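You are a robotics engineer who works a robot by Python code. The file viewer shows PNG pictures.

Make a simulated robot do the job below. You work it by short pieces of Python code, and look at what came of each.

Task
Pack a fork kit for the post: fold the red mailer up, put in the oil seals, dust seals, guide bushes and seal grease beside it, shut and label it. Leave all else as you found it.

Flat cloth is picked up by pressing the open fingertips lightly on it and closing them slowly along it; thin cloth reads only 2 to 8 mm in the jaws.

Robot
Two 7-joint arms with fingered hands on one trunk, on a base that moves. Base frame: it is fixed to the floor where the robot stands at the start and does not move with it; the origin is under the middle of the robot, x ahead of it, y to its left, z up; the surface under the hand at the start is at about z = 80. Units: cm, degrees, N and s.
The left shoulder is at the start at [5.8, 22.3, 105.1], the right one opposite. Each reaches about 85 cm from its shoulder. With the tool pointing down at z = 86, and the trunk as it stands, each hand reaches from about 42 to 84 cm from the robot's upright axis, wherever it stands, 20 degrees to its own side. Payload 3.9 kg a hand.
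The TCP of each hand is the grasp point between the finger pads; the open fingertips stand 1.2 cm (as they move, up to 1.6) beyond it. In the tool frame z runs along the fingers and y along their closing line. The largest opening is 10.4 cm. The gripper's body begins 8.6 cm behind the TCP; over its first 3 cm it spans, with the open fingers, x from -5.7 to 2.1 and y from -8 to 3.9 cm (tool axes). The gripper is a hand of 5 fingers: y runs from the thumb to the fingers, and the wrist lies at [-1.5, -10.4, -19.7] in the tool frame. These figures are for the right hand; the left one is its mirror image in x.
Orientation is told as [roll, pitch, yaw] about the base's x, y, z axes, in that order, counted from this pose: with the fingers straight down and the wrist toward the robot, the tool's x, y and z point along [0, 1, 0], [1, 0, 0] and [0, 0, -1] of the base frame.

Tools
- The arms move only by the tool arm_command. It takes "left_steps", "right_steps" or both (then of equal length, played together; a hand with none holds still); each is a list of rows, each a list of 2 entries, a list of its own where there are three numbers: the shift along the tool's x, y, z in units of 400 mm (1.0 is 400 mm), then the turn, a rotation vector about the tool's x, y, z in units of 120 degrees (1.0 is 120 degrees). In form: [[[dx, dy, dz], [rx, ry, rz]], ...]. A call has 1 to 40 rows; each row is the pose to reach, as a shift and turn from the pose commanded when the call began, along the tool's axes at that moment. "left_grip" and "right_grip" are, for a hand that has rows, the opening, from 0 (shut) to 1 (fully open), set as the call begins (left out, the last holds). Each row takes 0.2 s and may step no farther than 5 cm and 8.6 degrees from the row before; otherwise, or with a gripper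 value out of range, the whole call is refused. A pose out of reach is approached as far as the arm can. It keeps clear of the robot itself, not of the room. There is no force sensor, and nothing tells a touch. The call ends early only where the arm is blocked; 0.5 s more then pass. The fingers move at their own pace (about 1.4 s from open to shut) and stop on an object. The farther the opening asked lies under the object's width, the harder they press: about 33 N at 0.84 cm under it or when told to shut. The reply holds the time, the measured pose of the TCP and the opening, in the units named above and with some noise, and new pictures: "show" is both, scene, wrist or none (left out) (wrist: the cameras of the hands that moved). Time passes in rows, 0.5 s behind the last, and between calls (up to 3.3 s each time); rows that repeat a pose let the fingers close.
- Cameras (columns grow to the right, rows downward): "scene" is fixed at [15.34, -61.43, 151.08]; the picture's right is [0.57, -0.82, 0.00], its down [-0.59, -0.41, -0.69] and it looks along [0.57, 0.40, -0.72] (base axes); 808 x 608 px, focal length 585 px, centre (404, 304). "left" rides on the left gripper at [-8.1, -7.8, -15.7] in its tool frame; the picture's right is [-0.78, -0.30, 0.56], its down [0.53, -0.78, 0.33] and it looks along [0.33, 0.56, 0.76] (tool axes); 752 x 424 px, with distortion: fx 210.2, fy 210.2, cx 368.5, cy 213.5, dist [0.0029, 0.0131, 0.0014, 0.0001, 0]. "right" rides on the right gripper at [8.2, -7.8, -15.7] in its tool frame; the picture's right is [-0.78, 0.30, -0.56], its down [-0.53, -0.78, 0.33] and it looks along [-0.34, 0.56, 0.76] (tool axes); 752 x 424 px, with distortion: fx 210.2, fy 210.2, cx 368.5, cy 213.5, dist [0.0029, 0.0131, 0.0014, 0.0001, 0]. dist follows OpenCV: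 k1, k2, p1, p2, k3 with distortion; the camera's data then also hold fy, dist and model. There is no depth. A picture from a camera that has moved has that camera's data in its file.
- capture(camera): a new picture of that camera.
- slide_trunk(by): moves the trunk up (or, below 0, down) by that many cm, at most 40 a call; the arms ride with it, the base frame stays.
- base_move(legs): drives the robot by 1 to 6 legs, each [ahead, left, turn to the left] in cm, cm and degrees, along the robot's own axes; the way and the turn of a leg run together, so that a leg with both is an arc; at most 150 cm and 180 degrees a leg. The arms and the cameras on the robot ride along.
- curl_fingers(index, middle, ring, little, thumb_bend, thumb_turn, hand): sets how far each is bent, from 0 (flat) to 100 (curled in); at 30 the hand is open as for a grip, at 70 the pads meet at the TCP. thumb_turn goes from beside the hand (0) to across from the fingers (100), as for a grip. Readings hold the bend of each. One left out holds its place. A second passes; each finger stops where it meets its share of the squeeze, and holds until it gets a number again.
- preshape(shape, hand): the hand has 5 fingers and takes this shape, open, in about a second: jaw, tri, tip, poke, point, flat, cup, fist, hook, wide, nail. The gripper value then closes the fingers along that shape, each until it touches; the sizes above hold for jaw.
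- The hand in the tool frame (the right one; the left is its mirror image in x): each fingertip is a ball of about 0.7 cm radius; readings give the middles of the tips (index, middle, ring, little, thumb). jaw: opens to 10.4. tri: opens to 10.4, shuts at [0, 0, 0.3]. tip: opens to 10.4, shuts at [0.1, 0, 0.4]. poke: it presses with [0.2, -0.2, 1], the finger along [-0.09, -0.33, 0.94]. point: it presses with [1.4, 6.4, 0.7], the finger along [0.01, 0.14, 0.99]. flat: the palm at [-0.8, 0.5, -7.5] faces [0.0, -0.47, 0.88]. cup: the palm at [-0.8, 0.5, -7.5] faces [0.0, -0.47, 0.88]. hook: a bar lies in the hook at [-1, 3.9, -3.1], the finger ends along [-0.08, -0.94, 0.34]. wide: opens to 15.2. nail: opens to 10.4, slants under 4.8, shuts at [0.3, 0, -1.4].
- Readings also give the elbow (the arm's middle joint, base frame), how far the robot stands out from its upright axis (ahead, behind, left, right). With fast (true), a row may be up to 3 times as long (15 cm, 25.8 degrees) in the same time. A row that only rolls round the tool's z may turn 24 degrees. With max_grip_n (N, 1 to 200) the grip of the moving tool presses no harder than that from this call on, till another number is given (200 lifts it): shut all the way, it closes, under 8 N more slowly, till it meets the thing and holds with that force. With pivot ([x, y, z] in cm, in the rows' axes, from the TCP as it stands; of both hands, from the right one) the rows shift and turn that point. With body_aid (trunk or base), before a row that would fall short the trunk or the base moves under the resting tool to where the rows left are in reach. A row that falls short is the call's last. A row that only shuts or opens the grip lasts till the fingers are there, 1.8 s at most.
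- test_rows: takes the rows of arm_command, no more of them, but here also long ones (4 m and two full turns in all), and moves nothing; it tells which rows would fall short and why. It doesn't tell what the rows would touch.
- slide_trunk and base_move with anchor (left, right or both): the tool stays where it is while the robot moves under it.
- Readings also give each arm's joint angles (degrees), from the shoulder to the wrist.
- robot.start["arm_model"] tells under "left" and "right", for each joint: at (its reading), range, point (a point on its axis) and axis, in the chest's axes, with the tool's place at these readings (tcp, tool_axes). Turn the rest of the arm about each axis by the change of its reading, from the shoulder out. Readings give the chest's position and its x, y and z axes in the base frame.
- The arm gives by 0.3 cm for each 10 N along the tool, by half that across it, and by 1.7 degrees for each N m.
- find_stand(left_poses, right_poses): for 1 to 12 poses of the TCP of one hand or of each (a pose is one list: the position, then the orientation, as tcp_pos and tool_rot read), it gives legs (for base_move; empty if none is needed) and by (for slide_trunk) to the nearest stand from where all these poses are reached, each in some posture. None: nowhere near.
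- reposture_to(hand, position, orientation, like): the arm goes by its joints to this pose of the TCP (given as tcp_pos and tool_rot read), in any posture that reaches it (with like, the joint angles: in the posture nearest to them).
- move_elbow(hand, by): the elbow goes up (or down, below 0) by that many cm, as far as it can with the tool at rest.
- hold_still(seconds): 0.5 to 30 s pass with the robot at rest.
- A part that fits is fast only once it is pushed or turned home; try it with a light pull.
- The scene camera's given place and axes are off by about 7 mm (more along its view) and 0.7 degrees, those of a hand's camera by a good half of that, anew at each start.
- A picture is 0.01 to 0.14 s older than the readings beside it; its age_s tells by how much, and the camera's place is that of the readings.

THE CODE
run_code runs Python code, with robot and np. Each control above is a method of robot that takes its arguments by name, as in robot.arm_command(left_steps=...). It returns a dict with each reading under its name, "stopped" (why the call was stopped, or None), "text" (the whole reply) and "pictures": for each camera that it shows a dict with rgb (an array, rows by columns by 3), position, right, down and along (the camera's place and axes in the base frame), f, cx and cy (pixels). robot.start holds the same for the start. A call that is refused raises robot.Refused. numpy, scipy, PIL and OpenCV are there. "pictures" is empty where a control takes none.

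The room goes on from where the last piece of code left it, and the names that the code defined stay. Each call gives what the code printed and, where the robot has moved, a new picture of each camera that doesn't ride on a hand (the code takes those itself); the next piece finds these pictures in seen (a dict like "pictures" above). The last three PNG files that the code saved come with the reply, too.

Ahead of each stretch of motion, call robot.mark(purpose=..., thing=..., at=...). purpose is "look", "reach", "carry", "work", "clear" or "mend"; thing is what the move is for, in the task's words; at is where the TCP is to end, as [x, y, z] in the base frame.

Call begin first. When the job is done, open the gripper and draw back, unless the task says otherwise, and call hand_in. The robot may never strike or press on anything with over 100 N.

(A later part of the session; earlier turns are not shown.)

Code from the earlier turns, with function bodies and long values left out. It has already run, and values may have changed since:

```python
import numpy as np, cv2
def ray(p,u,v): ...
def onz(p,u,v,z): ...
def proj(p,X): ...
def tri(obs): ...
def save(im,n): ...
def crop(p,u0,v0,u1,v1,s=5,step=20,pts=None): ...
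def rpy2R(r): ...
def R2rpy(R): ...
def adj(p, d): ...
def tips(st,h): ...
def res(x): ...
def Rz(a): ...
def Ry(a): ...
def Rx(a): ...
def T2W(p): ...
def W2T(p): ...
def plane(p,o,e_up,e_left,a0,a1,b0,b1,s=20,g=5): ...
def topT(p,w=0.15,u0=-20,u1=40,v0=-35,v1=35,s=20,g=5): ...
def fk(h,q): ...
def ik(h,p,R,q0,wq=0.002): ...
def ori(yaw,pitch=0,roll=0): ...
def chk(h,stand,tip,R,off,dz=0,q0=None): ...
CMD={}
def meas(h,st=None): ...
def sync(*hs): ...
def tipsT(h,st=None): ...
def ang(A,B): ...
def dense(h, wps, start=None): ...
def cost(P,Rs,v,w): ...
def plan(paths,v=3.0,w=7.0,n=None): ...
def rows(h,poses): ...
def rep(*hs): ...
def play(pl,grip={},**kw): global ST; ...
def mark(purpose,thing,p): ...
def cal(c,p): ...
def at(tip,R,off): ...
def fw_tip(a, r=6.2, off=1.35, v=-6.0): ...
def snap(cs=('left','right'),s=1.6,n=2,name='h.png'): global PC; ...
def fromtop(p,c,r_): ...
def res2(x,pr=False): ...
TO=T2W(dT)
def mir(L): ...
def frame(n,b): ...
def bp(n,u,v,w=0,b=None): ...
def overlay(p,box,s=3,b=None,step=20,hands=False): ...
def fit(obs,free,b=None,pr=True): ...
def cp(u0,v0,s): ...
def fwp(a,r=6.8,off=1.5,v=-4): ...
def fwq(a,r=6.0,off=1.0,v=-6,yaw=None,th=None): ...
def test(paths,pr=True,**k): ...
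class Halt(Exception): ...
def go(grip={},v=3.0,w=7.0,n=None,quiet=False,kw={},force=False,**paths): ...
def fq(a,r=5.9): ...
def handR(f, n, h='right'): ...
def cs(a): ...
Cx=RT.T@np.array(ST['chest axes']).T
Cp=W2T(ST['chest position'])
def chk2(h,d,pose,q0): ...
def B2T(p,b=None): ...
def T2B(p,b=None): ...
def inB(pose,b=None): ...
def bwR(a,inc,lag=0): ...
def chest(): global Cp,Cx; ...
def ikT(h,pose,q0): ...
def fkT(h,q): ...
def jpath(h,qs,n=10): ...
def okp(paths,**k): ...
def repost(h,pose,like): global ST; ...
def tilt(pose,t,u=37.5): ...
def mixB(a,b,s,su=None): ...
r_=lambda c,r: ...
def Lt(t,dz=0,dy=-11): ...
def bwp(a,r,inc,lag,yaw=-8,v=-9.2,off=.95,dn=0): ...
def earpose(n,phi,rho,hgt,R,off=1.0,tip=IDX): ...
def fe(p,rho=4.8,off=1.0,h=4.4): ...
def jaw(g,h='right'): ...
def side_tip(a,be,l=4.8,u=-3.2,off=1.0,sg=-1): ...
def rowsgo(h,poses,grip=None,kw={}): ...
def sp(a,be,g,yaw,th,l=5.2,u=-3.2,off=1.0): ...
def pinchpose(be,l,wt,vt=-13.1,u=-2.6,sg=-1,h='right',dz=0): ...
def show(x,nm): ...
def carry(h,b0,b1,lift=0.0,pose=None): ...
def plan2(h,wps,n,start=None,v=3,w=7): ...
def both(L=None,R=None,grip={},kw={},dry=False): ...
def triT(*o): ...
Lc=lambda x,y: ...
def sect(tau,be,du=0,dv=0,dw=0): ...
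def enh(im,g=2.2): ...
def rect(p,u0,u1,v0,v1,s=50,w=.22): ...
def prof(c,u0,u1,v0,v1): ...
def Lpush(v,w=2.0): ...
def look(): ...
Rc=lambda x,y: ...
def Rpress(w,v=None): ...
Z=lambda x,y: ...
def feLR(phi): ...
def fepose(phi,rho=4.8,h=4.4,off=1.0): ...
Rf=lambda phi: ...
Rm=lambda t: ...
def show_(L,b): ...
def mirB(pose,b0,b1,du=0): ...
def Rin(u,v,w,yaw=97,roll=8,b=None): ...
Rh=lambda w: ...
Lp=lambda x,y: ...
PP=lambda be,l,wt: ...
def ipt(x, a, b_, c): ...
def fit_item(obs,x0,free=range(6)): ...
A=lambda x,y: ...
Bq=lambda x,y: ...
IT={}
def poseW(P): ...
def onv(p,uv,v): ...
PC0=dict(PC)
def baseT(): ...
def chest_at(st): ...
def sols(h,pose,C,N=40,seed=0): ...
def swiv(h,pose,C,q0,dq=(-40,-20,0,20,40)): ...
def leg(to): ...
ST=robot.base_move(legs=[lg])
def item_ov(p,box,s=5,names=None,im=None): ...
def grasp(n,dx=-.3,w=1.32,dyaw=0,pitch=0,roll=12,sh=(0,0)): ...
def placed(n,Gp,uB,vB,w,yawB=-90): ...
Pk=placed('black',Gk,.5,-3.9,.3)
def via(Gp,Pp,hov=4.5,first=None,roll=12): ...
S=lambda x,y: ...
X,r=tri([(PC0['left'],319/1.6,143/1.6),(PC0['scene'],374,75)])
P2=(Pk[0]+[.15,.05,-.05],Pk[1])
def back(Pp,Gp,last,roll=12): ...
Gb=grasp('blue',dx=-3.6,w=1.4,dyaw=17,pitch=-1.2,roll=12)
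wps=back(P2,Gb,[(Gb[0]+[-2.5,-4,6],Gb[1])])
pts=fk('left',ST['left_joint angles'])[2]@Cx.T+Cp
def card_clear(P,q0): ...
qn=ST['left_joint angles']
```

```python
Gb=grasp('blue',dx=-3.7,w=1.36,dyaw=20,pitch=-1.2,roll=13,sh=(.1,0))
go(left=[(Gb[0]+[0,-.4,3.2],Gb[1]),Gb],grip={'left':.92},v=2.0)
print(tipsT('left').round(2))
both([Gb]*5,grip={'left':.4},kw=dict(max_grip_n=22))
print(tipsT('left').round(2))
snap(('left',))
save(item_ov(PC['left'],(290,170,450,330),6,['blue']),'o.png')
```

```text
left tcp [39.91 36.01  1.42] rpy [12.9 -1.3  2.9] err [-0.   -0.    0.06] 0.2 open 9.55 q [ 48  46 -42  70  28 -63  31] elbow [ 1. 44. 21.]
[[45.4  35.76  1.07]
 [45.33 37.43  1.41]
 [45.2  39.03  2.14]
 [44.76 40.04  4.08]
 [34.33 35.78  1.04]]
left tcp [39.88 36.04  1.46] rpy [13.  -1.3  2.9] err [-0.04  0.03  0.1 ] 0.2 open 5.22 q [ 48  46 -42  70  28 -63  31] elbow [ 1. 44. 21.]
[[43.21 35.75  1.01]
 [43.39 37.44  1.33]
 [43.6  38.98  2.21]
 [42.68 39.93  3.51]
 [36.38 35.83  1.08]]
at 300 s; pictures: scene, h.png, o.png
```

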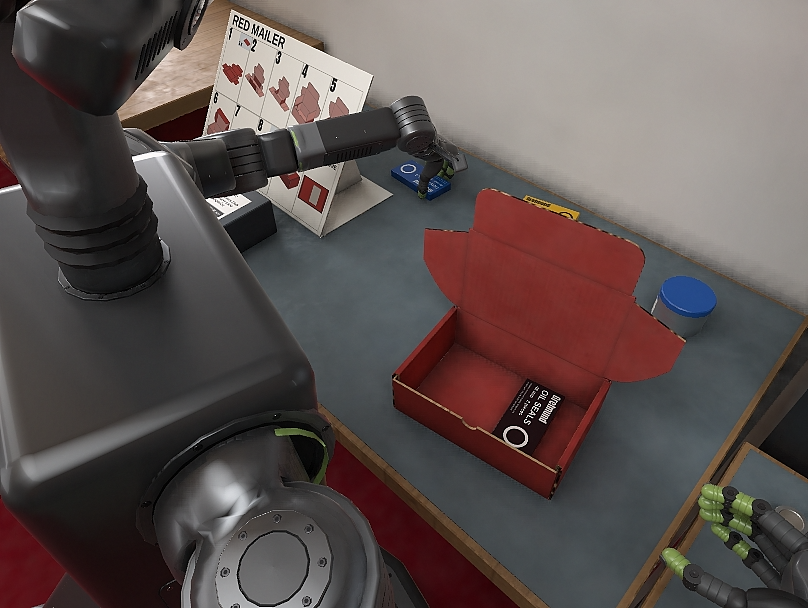

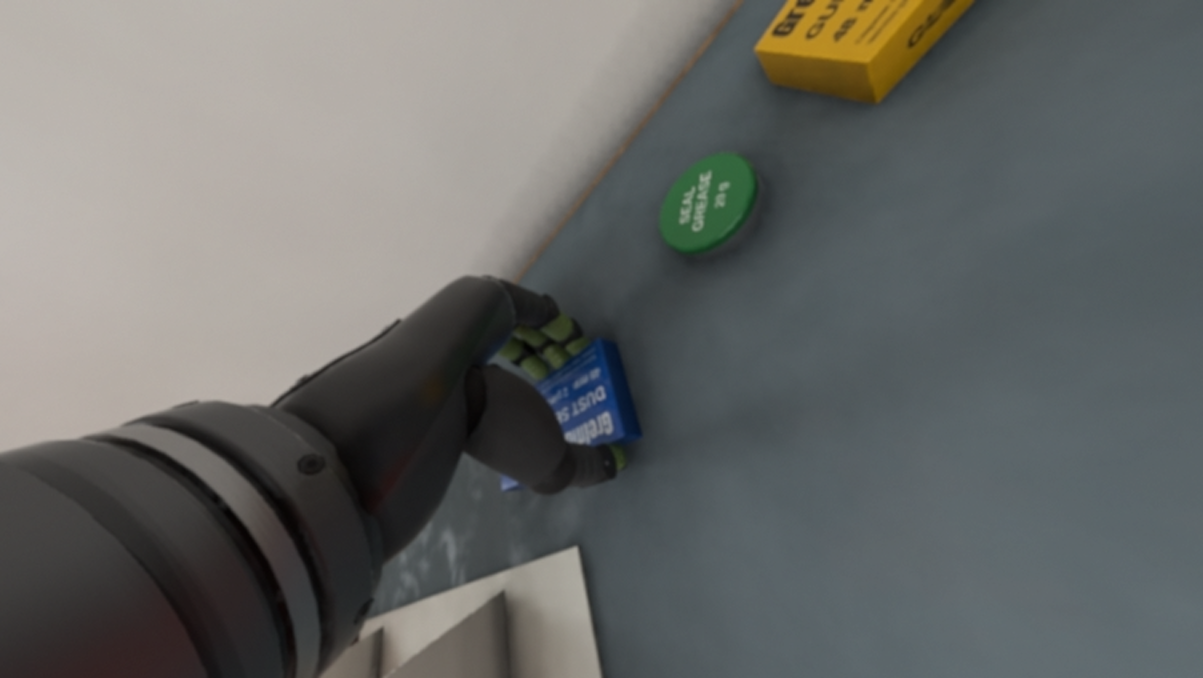

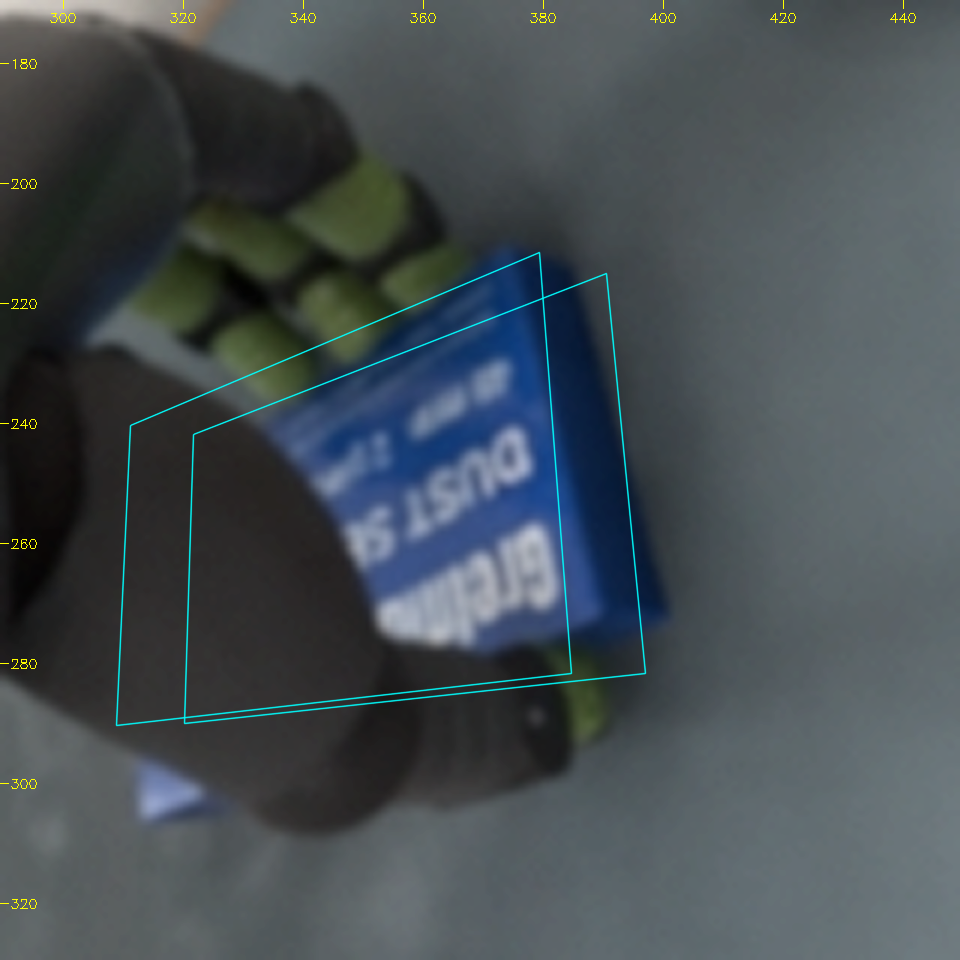

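```python
Lq=lambda x,y:(290+x/6-.5,170+y/6-.5)
IT['blue']=fit_item([('left',(1,-1,1),Lq(510,245)),('left',(-1,-1,1),Lq(600,607)),('left',(-1,-1,0),Lq(670,620)),('left',(1,-1,0),Lq(570,262)),('left',(-1,1,1),Lq(143,822))],IT['blue'],[0,1,2])
Gb=CMD['left']
SH=pts[1]
HP=np.array([[5.8,0,-9],[5.8,3.9,-9],[5.0,6,-4],[4.3,4,-1],[-1.5,6,-4],[0,-6,-4],[0,-4.5,1],[0,4.5,1],[5.6,-10.4,-19.7],[5,-5,-14]])
def check(n,Gp,wps,**k):
    pl=plan({'left':wps},**k)['left']
    cs_=np.array([ipt(IT[n],a,b_,c) for a in(-1,1) for b_ in(-1,-.5,0,.5,1) for c in(0,1)]) if n else np.zeros((0,3))
    loc=np.vstack([(cs_-Gp[0])@Gp[1],HP]);out=[]
    for p,R in pl:
        Pb=np.array([T2B(x) for x in p+loc@R.T]);wr=p+R@np.array([1.5,-10.4,-19.7])
        m=(Pb[:,1]<18.5)&(Pb[:,2]<31)&(Pb[:,0]<14)&~((Pb[:,1]>11.5)&(Pb[:,2]>23))
        ov=(np.abs(Pb[:,1]-11.6)<1.5)&(np.abs(Pb[:,0])<8.5)
        out.append((np.linalg.norm(wr-SH),Pb[m,0].max() if m.any() else -9,Pb[ov,2].min() if ov.any() else 99,Pb[:,0].min()))
    o=np.array(out);print(len(pl),'rows; wrist',o[:,0].min().round(1),'max u',o[:,1].max().round(1),'min w over wall',o[:,2].min().round(1));return o
Pb_=placed('blue',Gb,.6,4.3,.3);print(T2B(Pb_[0]),R2rpy(Pb_[1]))
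Rp=Pb_[1];pb=T2B(Pb_[0])
wps=[(Gb[0]+[-1,-1.5,3],Gb[1]),(np.array([33,27.5,7.5]),ori(-8,-1,12)),(np.array([20,24,11.]),ori(-50,-1,8)),(np.array([8,23,12.5]),ori(-92,-1,2)),(B2T([-3.4,23.5,13]),ori(-103,-1,0)),(B2T([-4.0,14,13]),ori(-95,-1,2)),(B2T([pb[0]-.3,pb[1]+.3,11]),ori(R2rpy(Rp)[2],-1,11)),(Pb_[0]+[0,0,4.5],Rp)]
o=check('blue',Gb,wps,v=3.2,w=7.5);print(o.round(1).T)
print(test({'left':wps},v=3.2,w=7.5))
```

```text
[40.26 39.66 -5.12  5.97 12.02  1.53] res [-0.7 -2.  -0.1  1.6  0.4  0.1  0.4 -1.2 -1.7  0.8]
[-3.07  4.32  1.66] [ 13.    -1.2  -72.59]
29 rows; wrist 24.8 max u 6.6 min w over wall 9.8
[[53.1 51.1 49.  46.9 44.4 42.2 40.2 38.4 36.9 35.6 34.7 34.1 33.8 33.5 33.2 32.7 31.2 28.8 26.6 25.1 24.8 24.8 25.3 25.4 25.8 26.7 27.2 28.2 28.7]
 [-9.  -9.  -9.  -9.  -9.  -9.  -9.  -9.  -9.  -9.  -9.  -9.  -9.  -9.  -9.  -9.  -9.  -9.  -9.   3.7  3.2  6.   5.9  6.   6.2  6.3  6.3  6.6  6.6]
 [99.  99.  99.  99.  99.  99.  99.  99.  99.  99.  99.  99.  99.  99.  99.  99.  99.  99.  99.  99.  99.   9.8 11.  10.  10.4 10.9 14.7 11.6  9.9]
 [28.9 27.5 25.7 23.7 21.6 20.1 18.8 17.6 16.6 15.8 14.4 12.6 11.   9.3  6.9  4.4  1.5 -1.5 -4.4 -6.8 -7.4 -7.5 -7.5 -7.4 -7.  -6.4 -5.7 -5.5 -5.4]]
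29 rows: every row is in reach
True
at 300 s; pictures: scene
```

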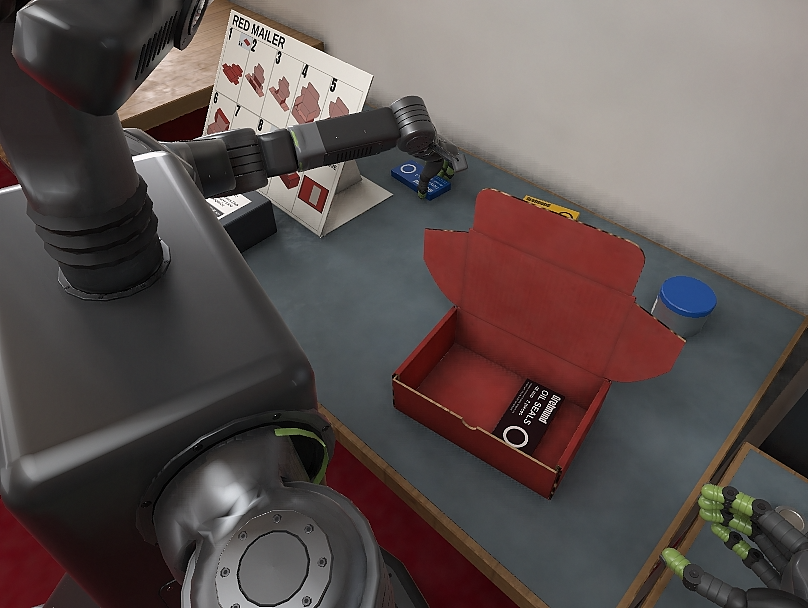

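```python
mark('carry','dust seals',Pb_[0])
go(left=wps[:3],v=3.2,w=7.5)
snap(('left',))
```

```text
left tcp [19.88 23.87 11.1 ] rpy [  7.9  -1.4 -49.8] err [-0.12 -0.13  0.1 ] 0.5 open 5.03 q [ 34  74 -36 120  66 -56   4] elbow [-8. 55. 29.]
at 303 s; pictures: scene, h.png
```

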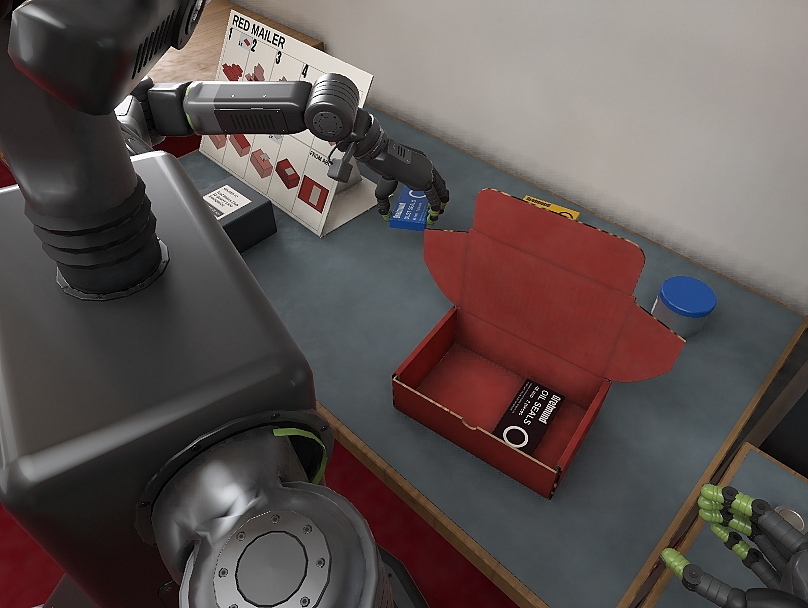

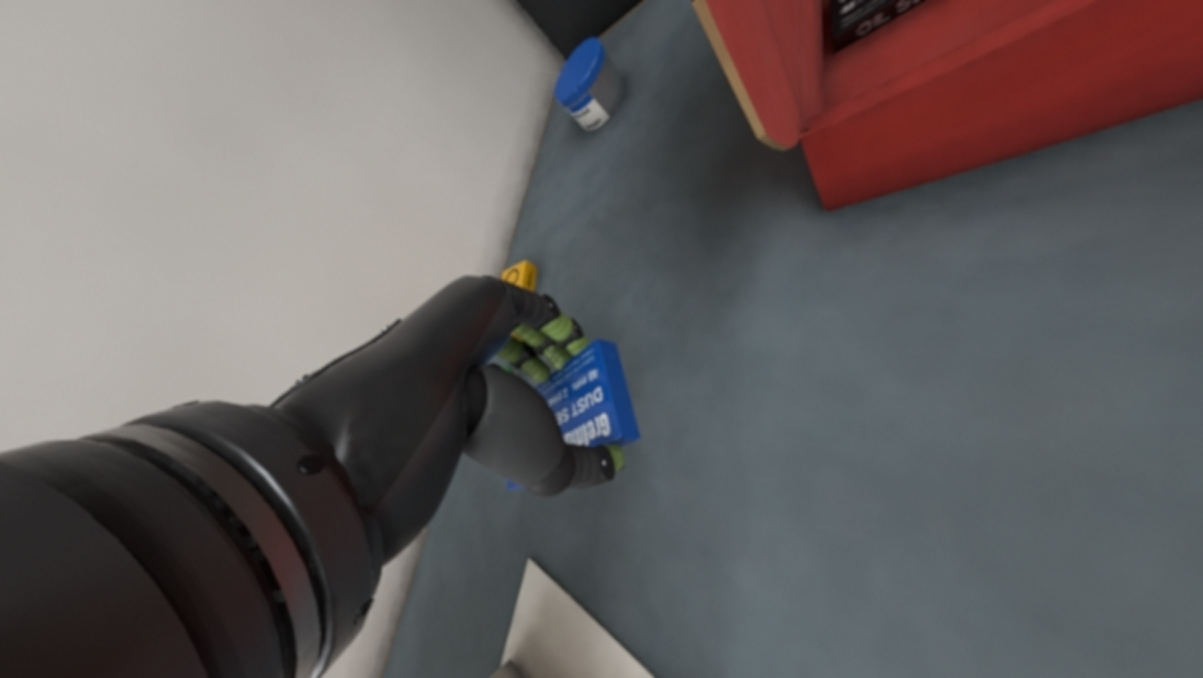

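```python
go(left=wps[3:]+[(Pb_[0]+[0,0,.15],Pb_[1])],v=2.8,w=7.5)
snap(('left',))
save(crop(PC['scene'],360,230,640,510,4),'o.png')
```

```text
left tcp [ 2.39 -2.49  1.64] rpy [ 13.   -1.4 -72.5] err [-0.08 -0.19 -0.17] 0.2 open 5.05 q [ 38  31 -70 129  20 -76  20] elbow [-1. 36. 13.]
at 308 s; pictures: scene, h.png, o.png
```

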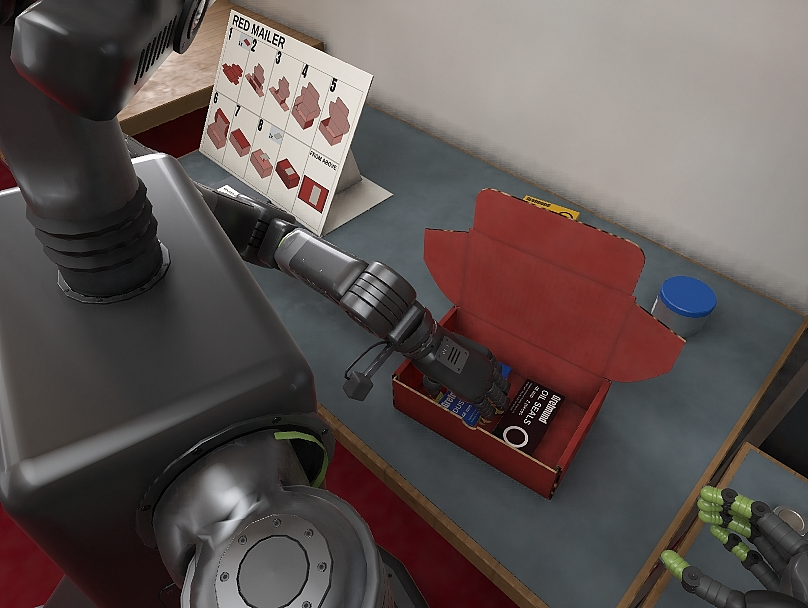

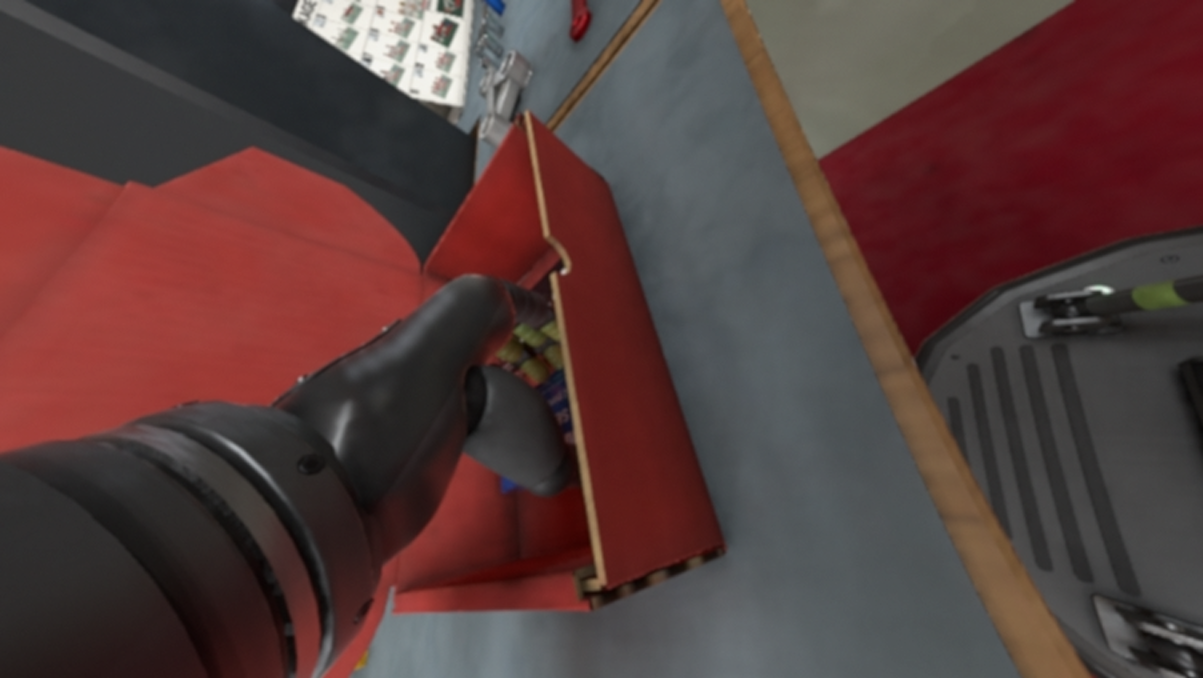

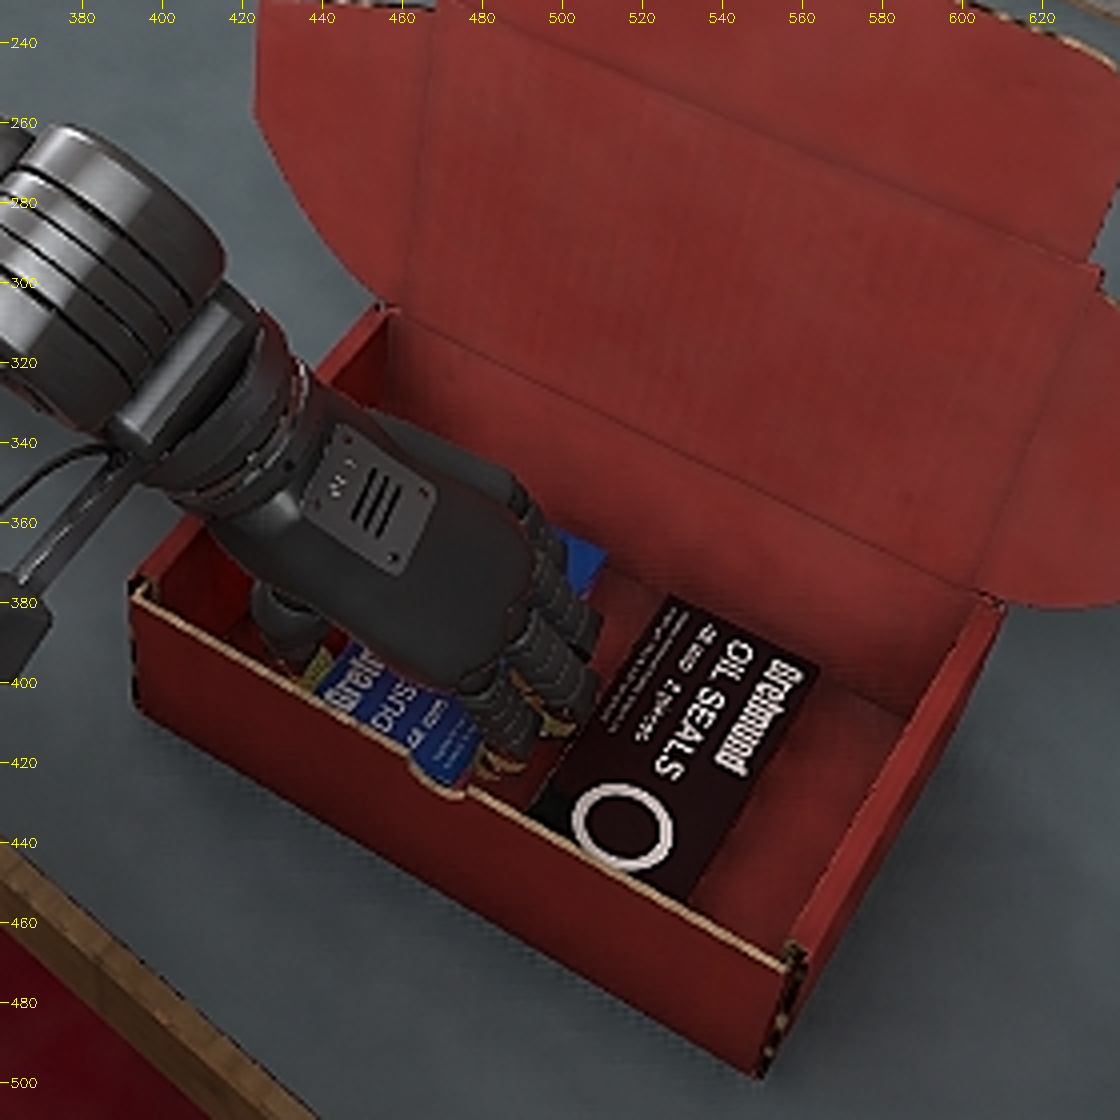

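```python
P2=CMD['left'];P2=(P2[0]+[0,0,-.05],P2[1])
mark('clear','dust seals',P2[0])
both([P2]*2,grip={'left':.66})
Gy=grasp('yellow',dx=-.6,w=1.6,dyaw=-3,pitch=-4,roll=4,sh=(.05,.15))
print('wrist dist',np.linalg.norm(Gy[0]+Gy[1]@np.array([1.5,-10.4,-19.7])-SH))
pb=T2B(P2[0])
wps=[(P2[0]+[0,0,3.5],P2[1]),(B2T([pb[0]+1.2,pb[1]+.5,10.2]),ori(-78,-1,6)),(B2T([-.3,13,11]),ori(-82,-1,0)),(B2T([.4,24.5,11]),ori(-81,-1,-2)),(np.array([12,22.5,11.]),ori(-72,-1,1)),(np.array([26,22,10.]),ori(-35,-2,3)),(np.array([41,16,8.]),ori(2,-4,4)),(Gy[0]+[-.3,0,4.2],Gy[1])]
o=check(None,Gy,wps,v=3.6,w=7.5)
mark('reach','guide bushes',Gy[0])
LA=plan({'left':wps},3.6,7.5)['left']
both(LA+plan2('left',[Gy],3,start=wps[-1]),dry=True)
both(LA)
snap(('left',))
save(item_ov(PC['left'],(270,150,470,350),5,['yellow','tin']),'o.png')
```

```text
left tcp [ 2.29 -2.31  1.86] rpy [ 12.7  -1.3 -72.5] err [-0.18 -0.01  0.1 ] 0.3 open 6.94 q [ 38  31 -70 130  21 -76  20] elbow [-1. 37. 13.]
wrist dist 62.06916702036524
24 rows; wrist 25.8 max u 6.0 min w over wall 7.5
27 rows ok
left tcp [47.52 13.43  5.81] rpy [ 3.9 -4.1  9.4] err [0.   0.21 0.01] 0.1 open 6.94 q [ 69  15 -49  40  18 -63  45] elbow [ 9. 25. 25.]
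at 316 s; pictures: scene, h.png, o.png
```

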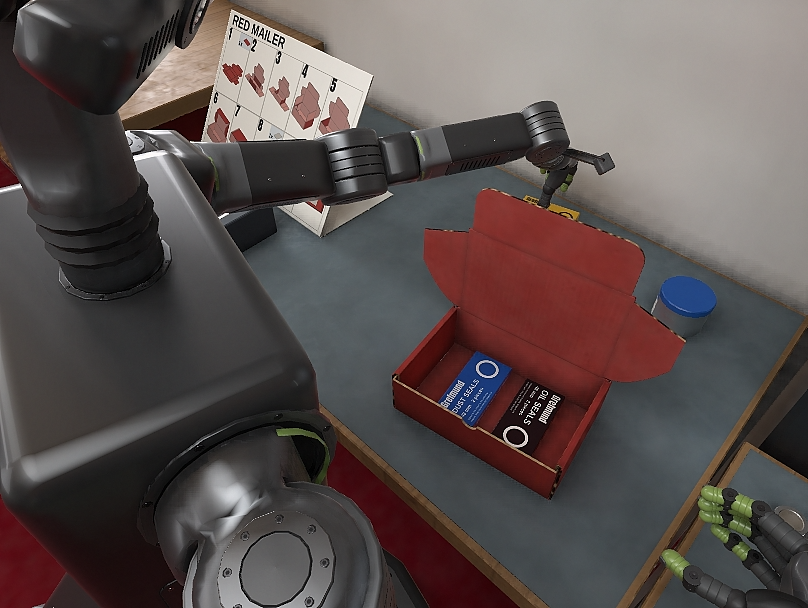

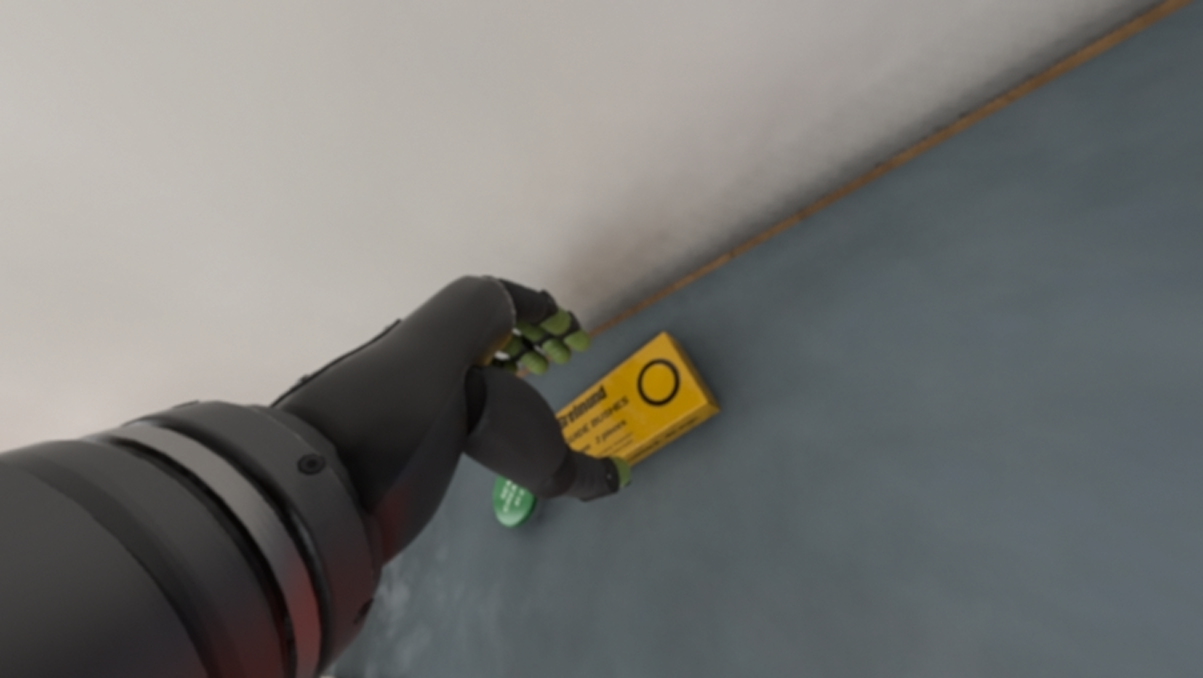

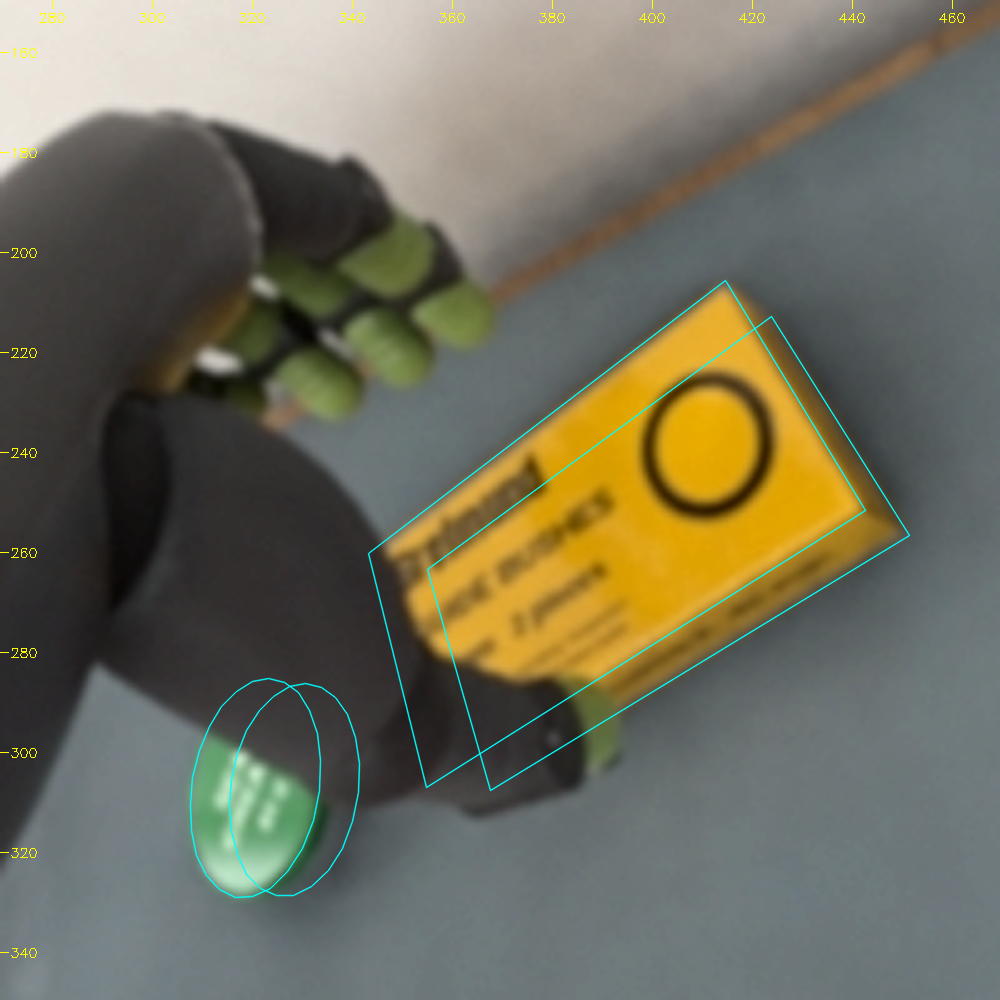

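```python
Gy=(Gy[0]+[-.1,0,0],Gy[1])
both(plan2('left',[Gy],4),grip={'left':.75})
print(tipsT('left').round(2))
both([Gy]*4,grip={'left':.38},kw=dict(max_grip_n=20))
print(tipsT('left').round(2))
snap(('left',))
save(item_ov(PC['left'],(270,150,470,350),5,['yellow']),'o.png')
```

```text
left tcp [47.68 13.14  1.53] rpy [ 3.9 -4.1  9.4] err [-0.04 -0.08 -0.07] 0.1 open 7.83 q [ 68  12 -49  31  17 -56  46] elbow [ 8. 24. 24.]
[[52.31 13.36  1.42]
 [52.09 15.04  1.58]
 [51.9  16.53  2.01]
 [51.4  17.9   3.56]
 [43.1  12.49  0.84]]
left tcp [47.67 13.16  1.53] rpy [ 3.9 -4.1  9.4] err [-0.04 -0.06 -0.07] 0.1 open 4.77 q [ 68  12 -49  31  17 -56  46] elbow [ 8. 24. 24.]
[[51.16 13.24  1.31]
 [50.61 14.77  1.4 ]
 [50.29 16.48  1.95]
 [49.65 17.61  3.21]
 [44.47 12.56  1.07]]
at 319 s; pictures: scene, h.png, o.png
```

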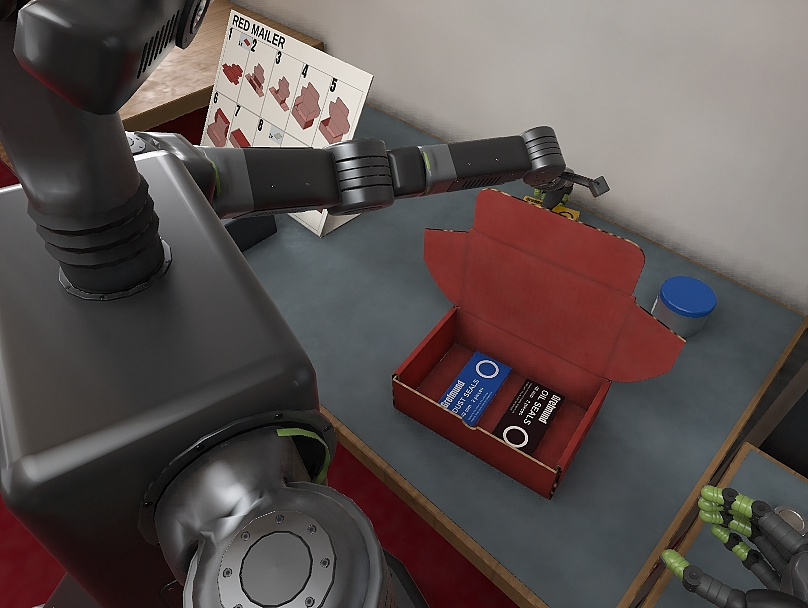

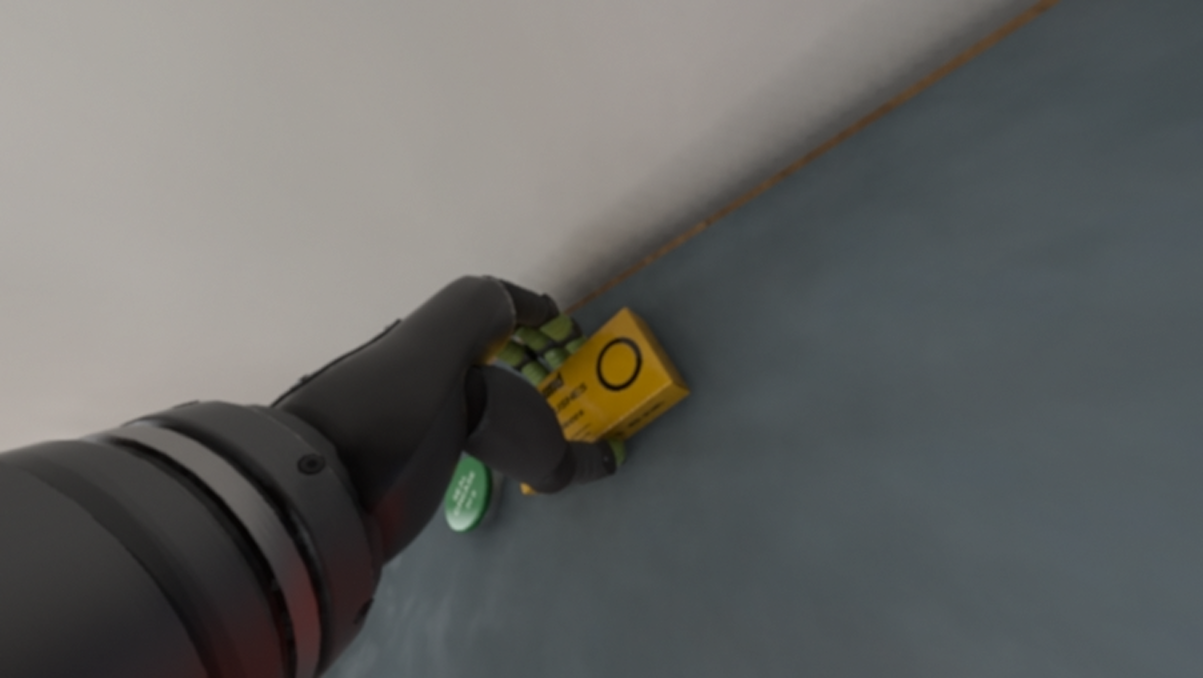

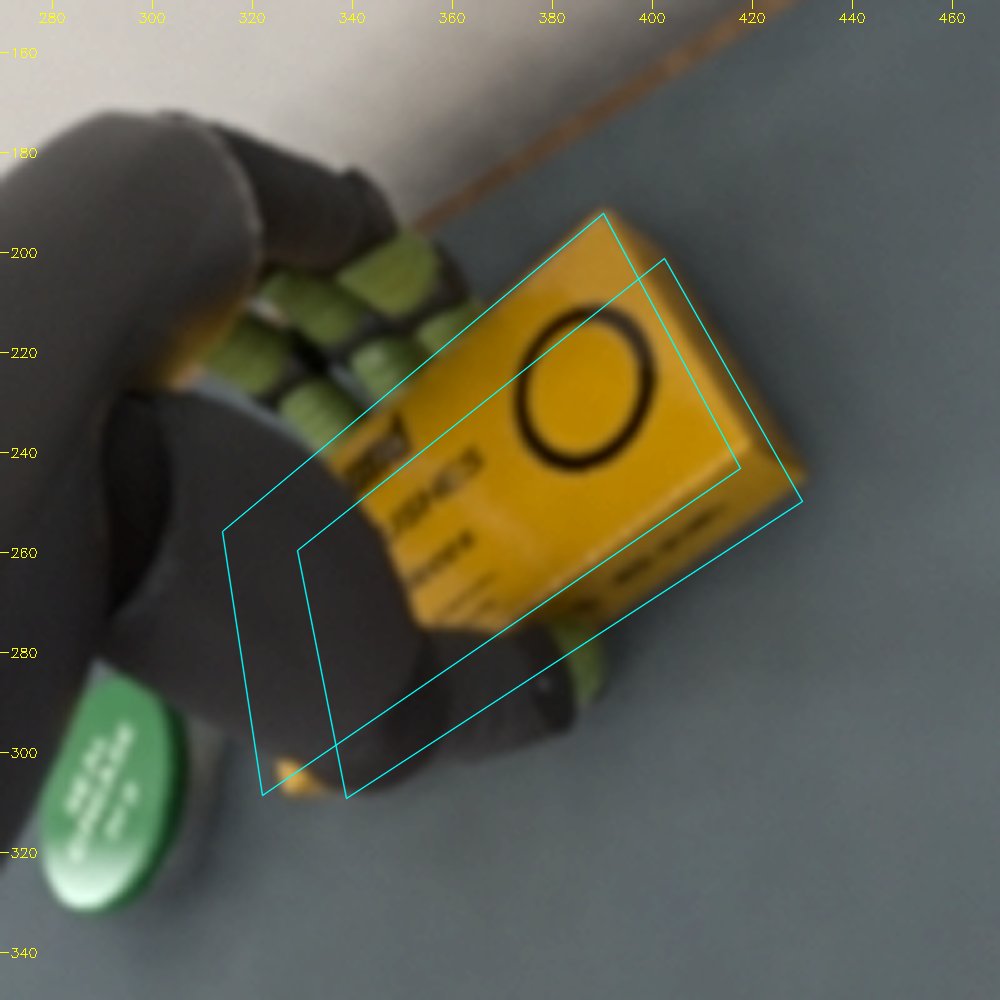

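```python
IT['yellow'][:3]=[47.78,13.6,14.3]
Py=placed('yellow',Gy,.7,-4.0,1.6);pb=T2B(Py[0]);r=R2rpy(Py[1]);print(pb,r)
wps=[(Gy[0]+[-1.2,.3,4],Gy[1]),(np.array([40,17,8.5]),ori(0,-4,4)),(np.array([26,22.5,10.5]),ori(-38,-4,3)),(np.array([12,22.5,11.5]),ori(-76,-4,1)),(B2T([.1,24.5,12]),ori(-85,-4,-1)),(B2T([-.4,12,12]),ori(r[2],-4,0)),(B2T([pb[0]-.3,pb[1]+.8,10.8]),Py[1]),(Py[0]+[0,0,4],Py[1]),Py]
o=check('yellow',Gy,wps,v=3.4,w=7.5)
assert o[:,1].max()<7 and o[:,0].min()>24
mark('carry','guide bushes',Py[0])
go(left=wps,v=3.4,w=7.5)
snap(('left',))
save(crop(PC['scene'],360,230,640,510,4),'o.png')
```

```text
[ 0.34 -3.84  3.2 ] [  4.    -4.   -85.68]
29 rows; wrist 25.9 max u 6.2 min w over wall 10.0
left tcp [ 7.04 -9.92  3.18] rpy [  3.8  -4.  -85.9] err [-0.1  -0.1  -0.02] 0.3 open 4.68 q [ 47  23 -63 109  48 -65  -2] elbow [ 2. 31. 15.]
at 325 s; pictures: scene, h.png, o.png
```

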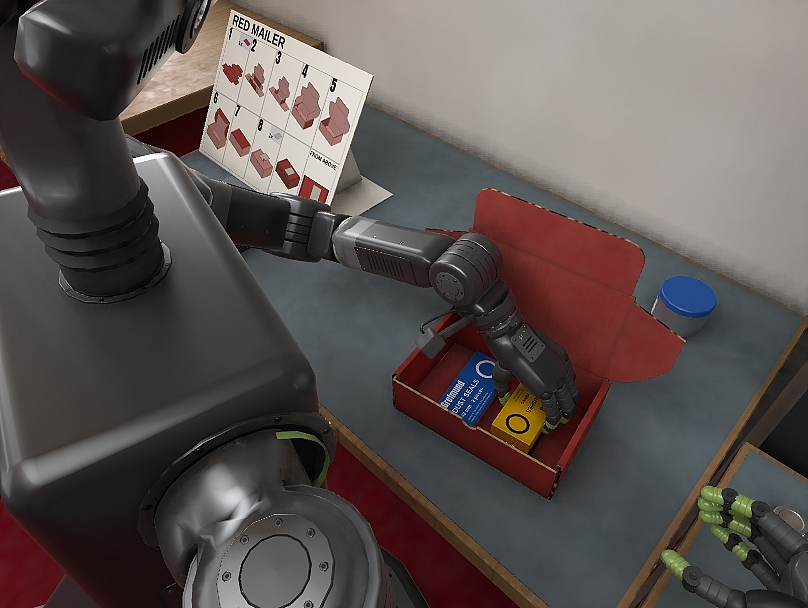

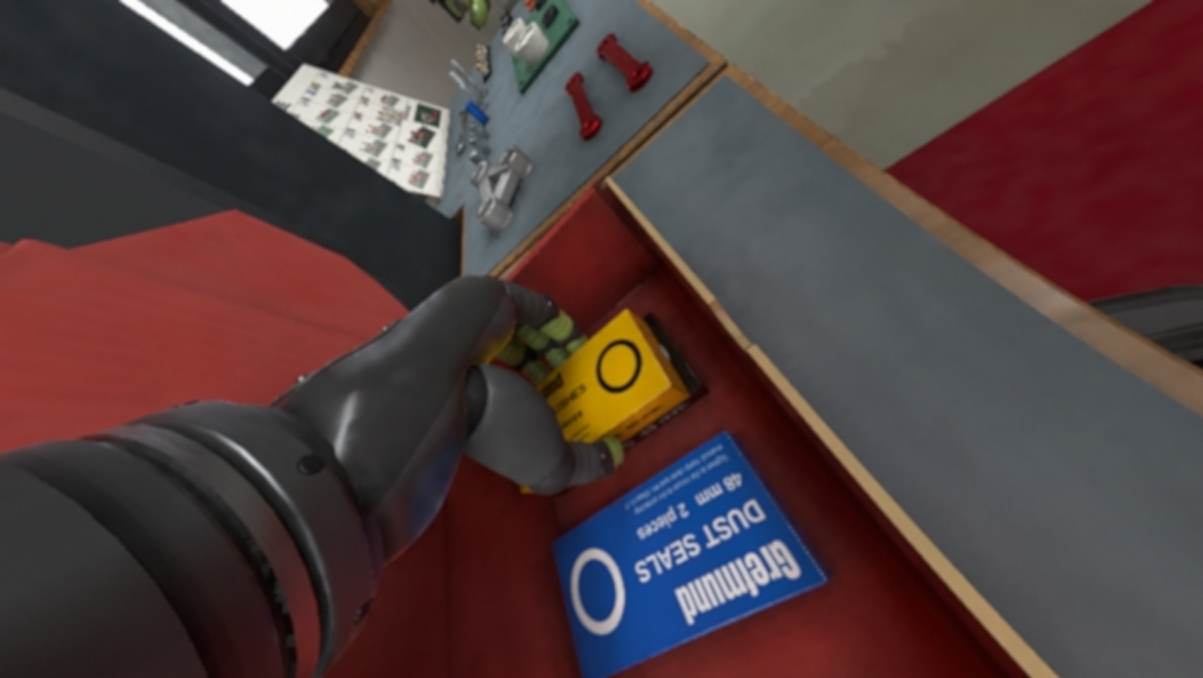

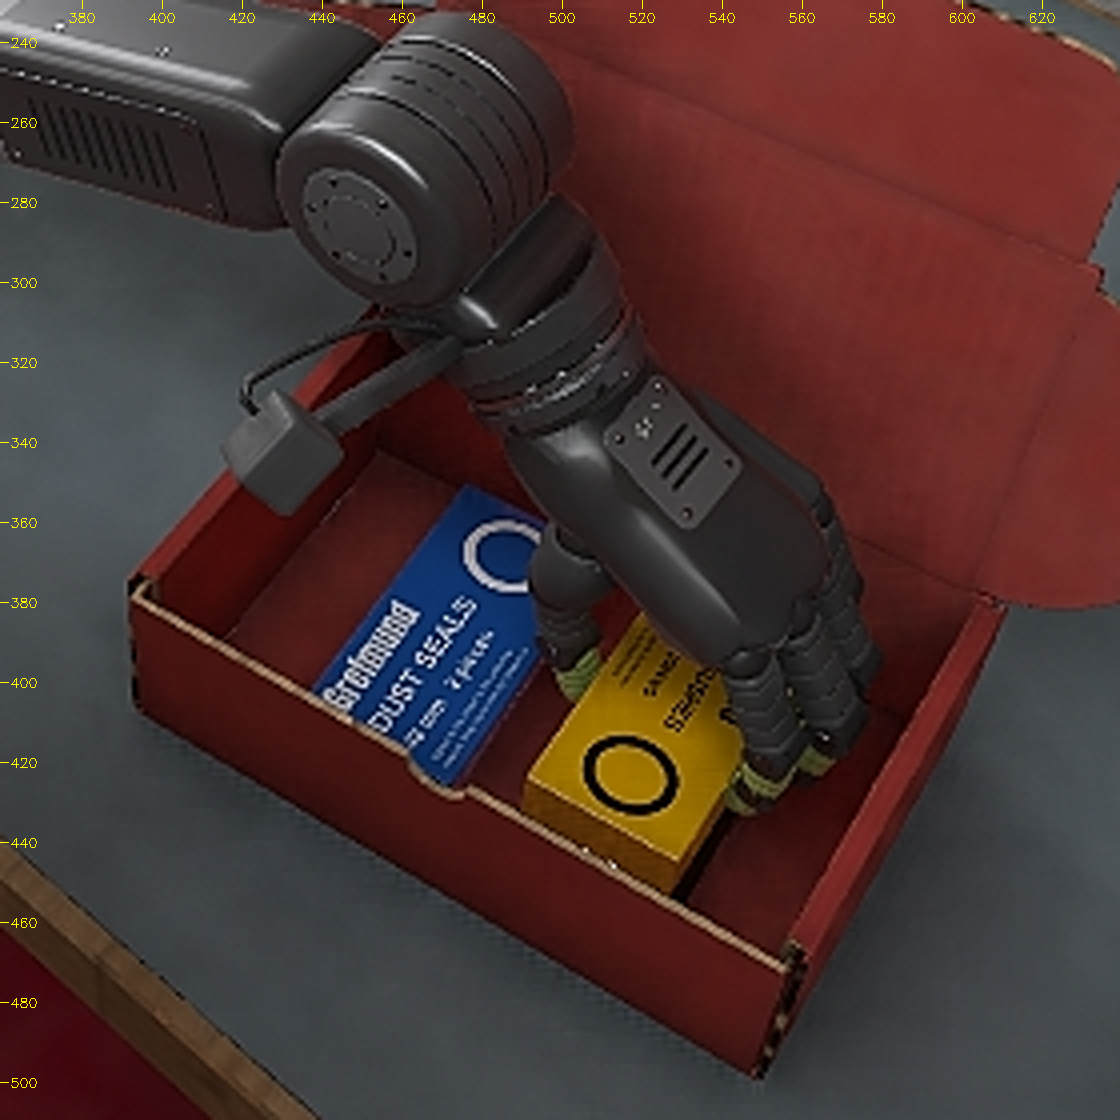

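```python
mark('clear','guide bushes',Py[0])
both([Py]*2,grip={'left':.64})
IT['tin'][2]=-20
Gt=grasp('tin',dx=-.2,w=1.3,pitch=-1,roll=3,sh=(0,-.1))
wps=[(Py[0]+[0,0,3.5],Py[1]),(B2T([pb[0]-.2,pb[1]+.8,10.4]),Py[1]),(B2T([-.3,11,11]),ori(-83,-2,0)),(B2T([.4,24.5,11]),ori(-81,-1,-2)),(np.array([12,22.5,11.]),ori(-73,-1,1)),(np.array([27,23,10.]),ori(-42,-1,3)),(np.array([40,24.5,7.5]),ori(-23,-1,3)),(Gt[0]+[-.3,0,4.0],Gt[1])]
o=check(None,Gt,wps,v=3.6,w=7.5)
mark('reach','seal grease',Gt[0])
go(left=wps,v=3.6,w=7.5)
snap(('left',))
save(item_ov(PC['left'],(310,190,430,310),8,['tin']),'o.png')
```

```text
left tcp [ 7.   -9.85  3.26] rpy [  3.8  -4.  -85.9] err [-0.14 -0.04  0.06] 0.3 open 6.71 q [ 47  23 -63 109  48 -65  -2] elbow [ 2. 31. 15.]
24 rows; wrist 25.8 max u 5.8 min w over wall 9.8
left tcp [44.6  24.84  5.35] rpy [  2.7  -1.  -20.2] err [-0.13  0.03  0.05] 0.4 open 6.71 q [ 60  37 -43  55  52 -57   0] elbow [ 6. 38. 23.]
at 333 s; pictures: scene, h.png, o.png
```

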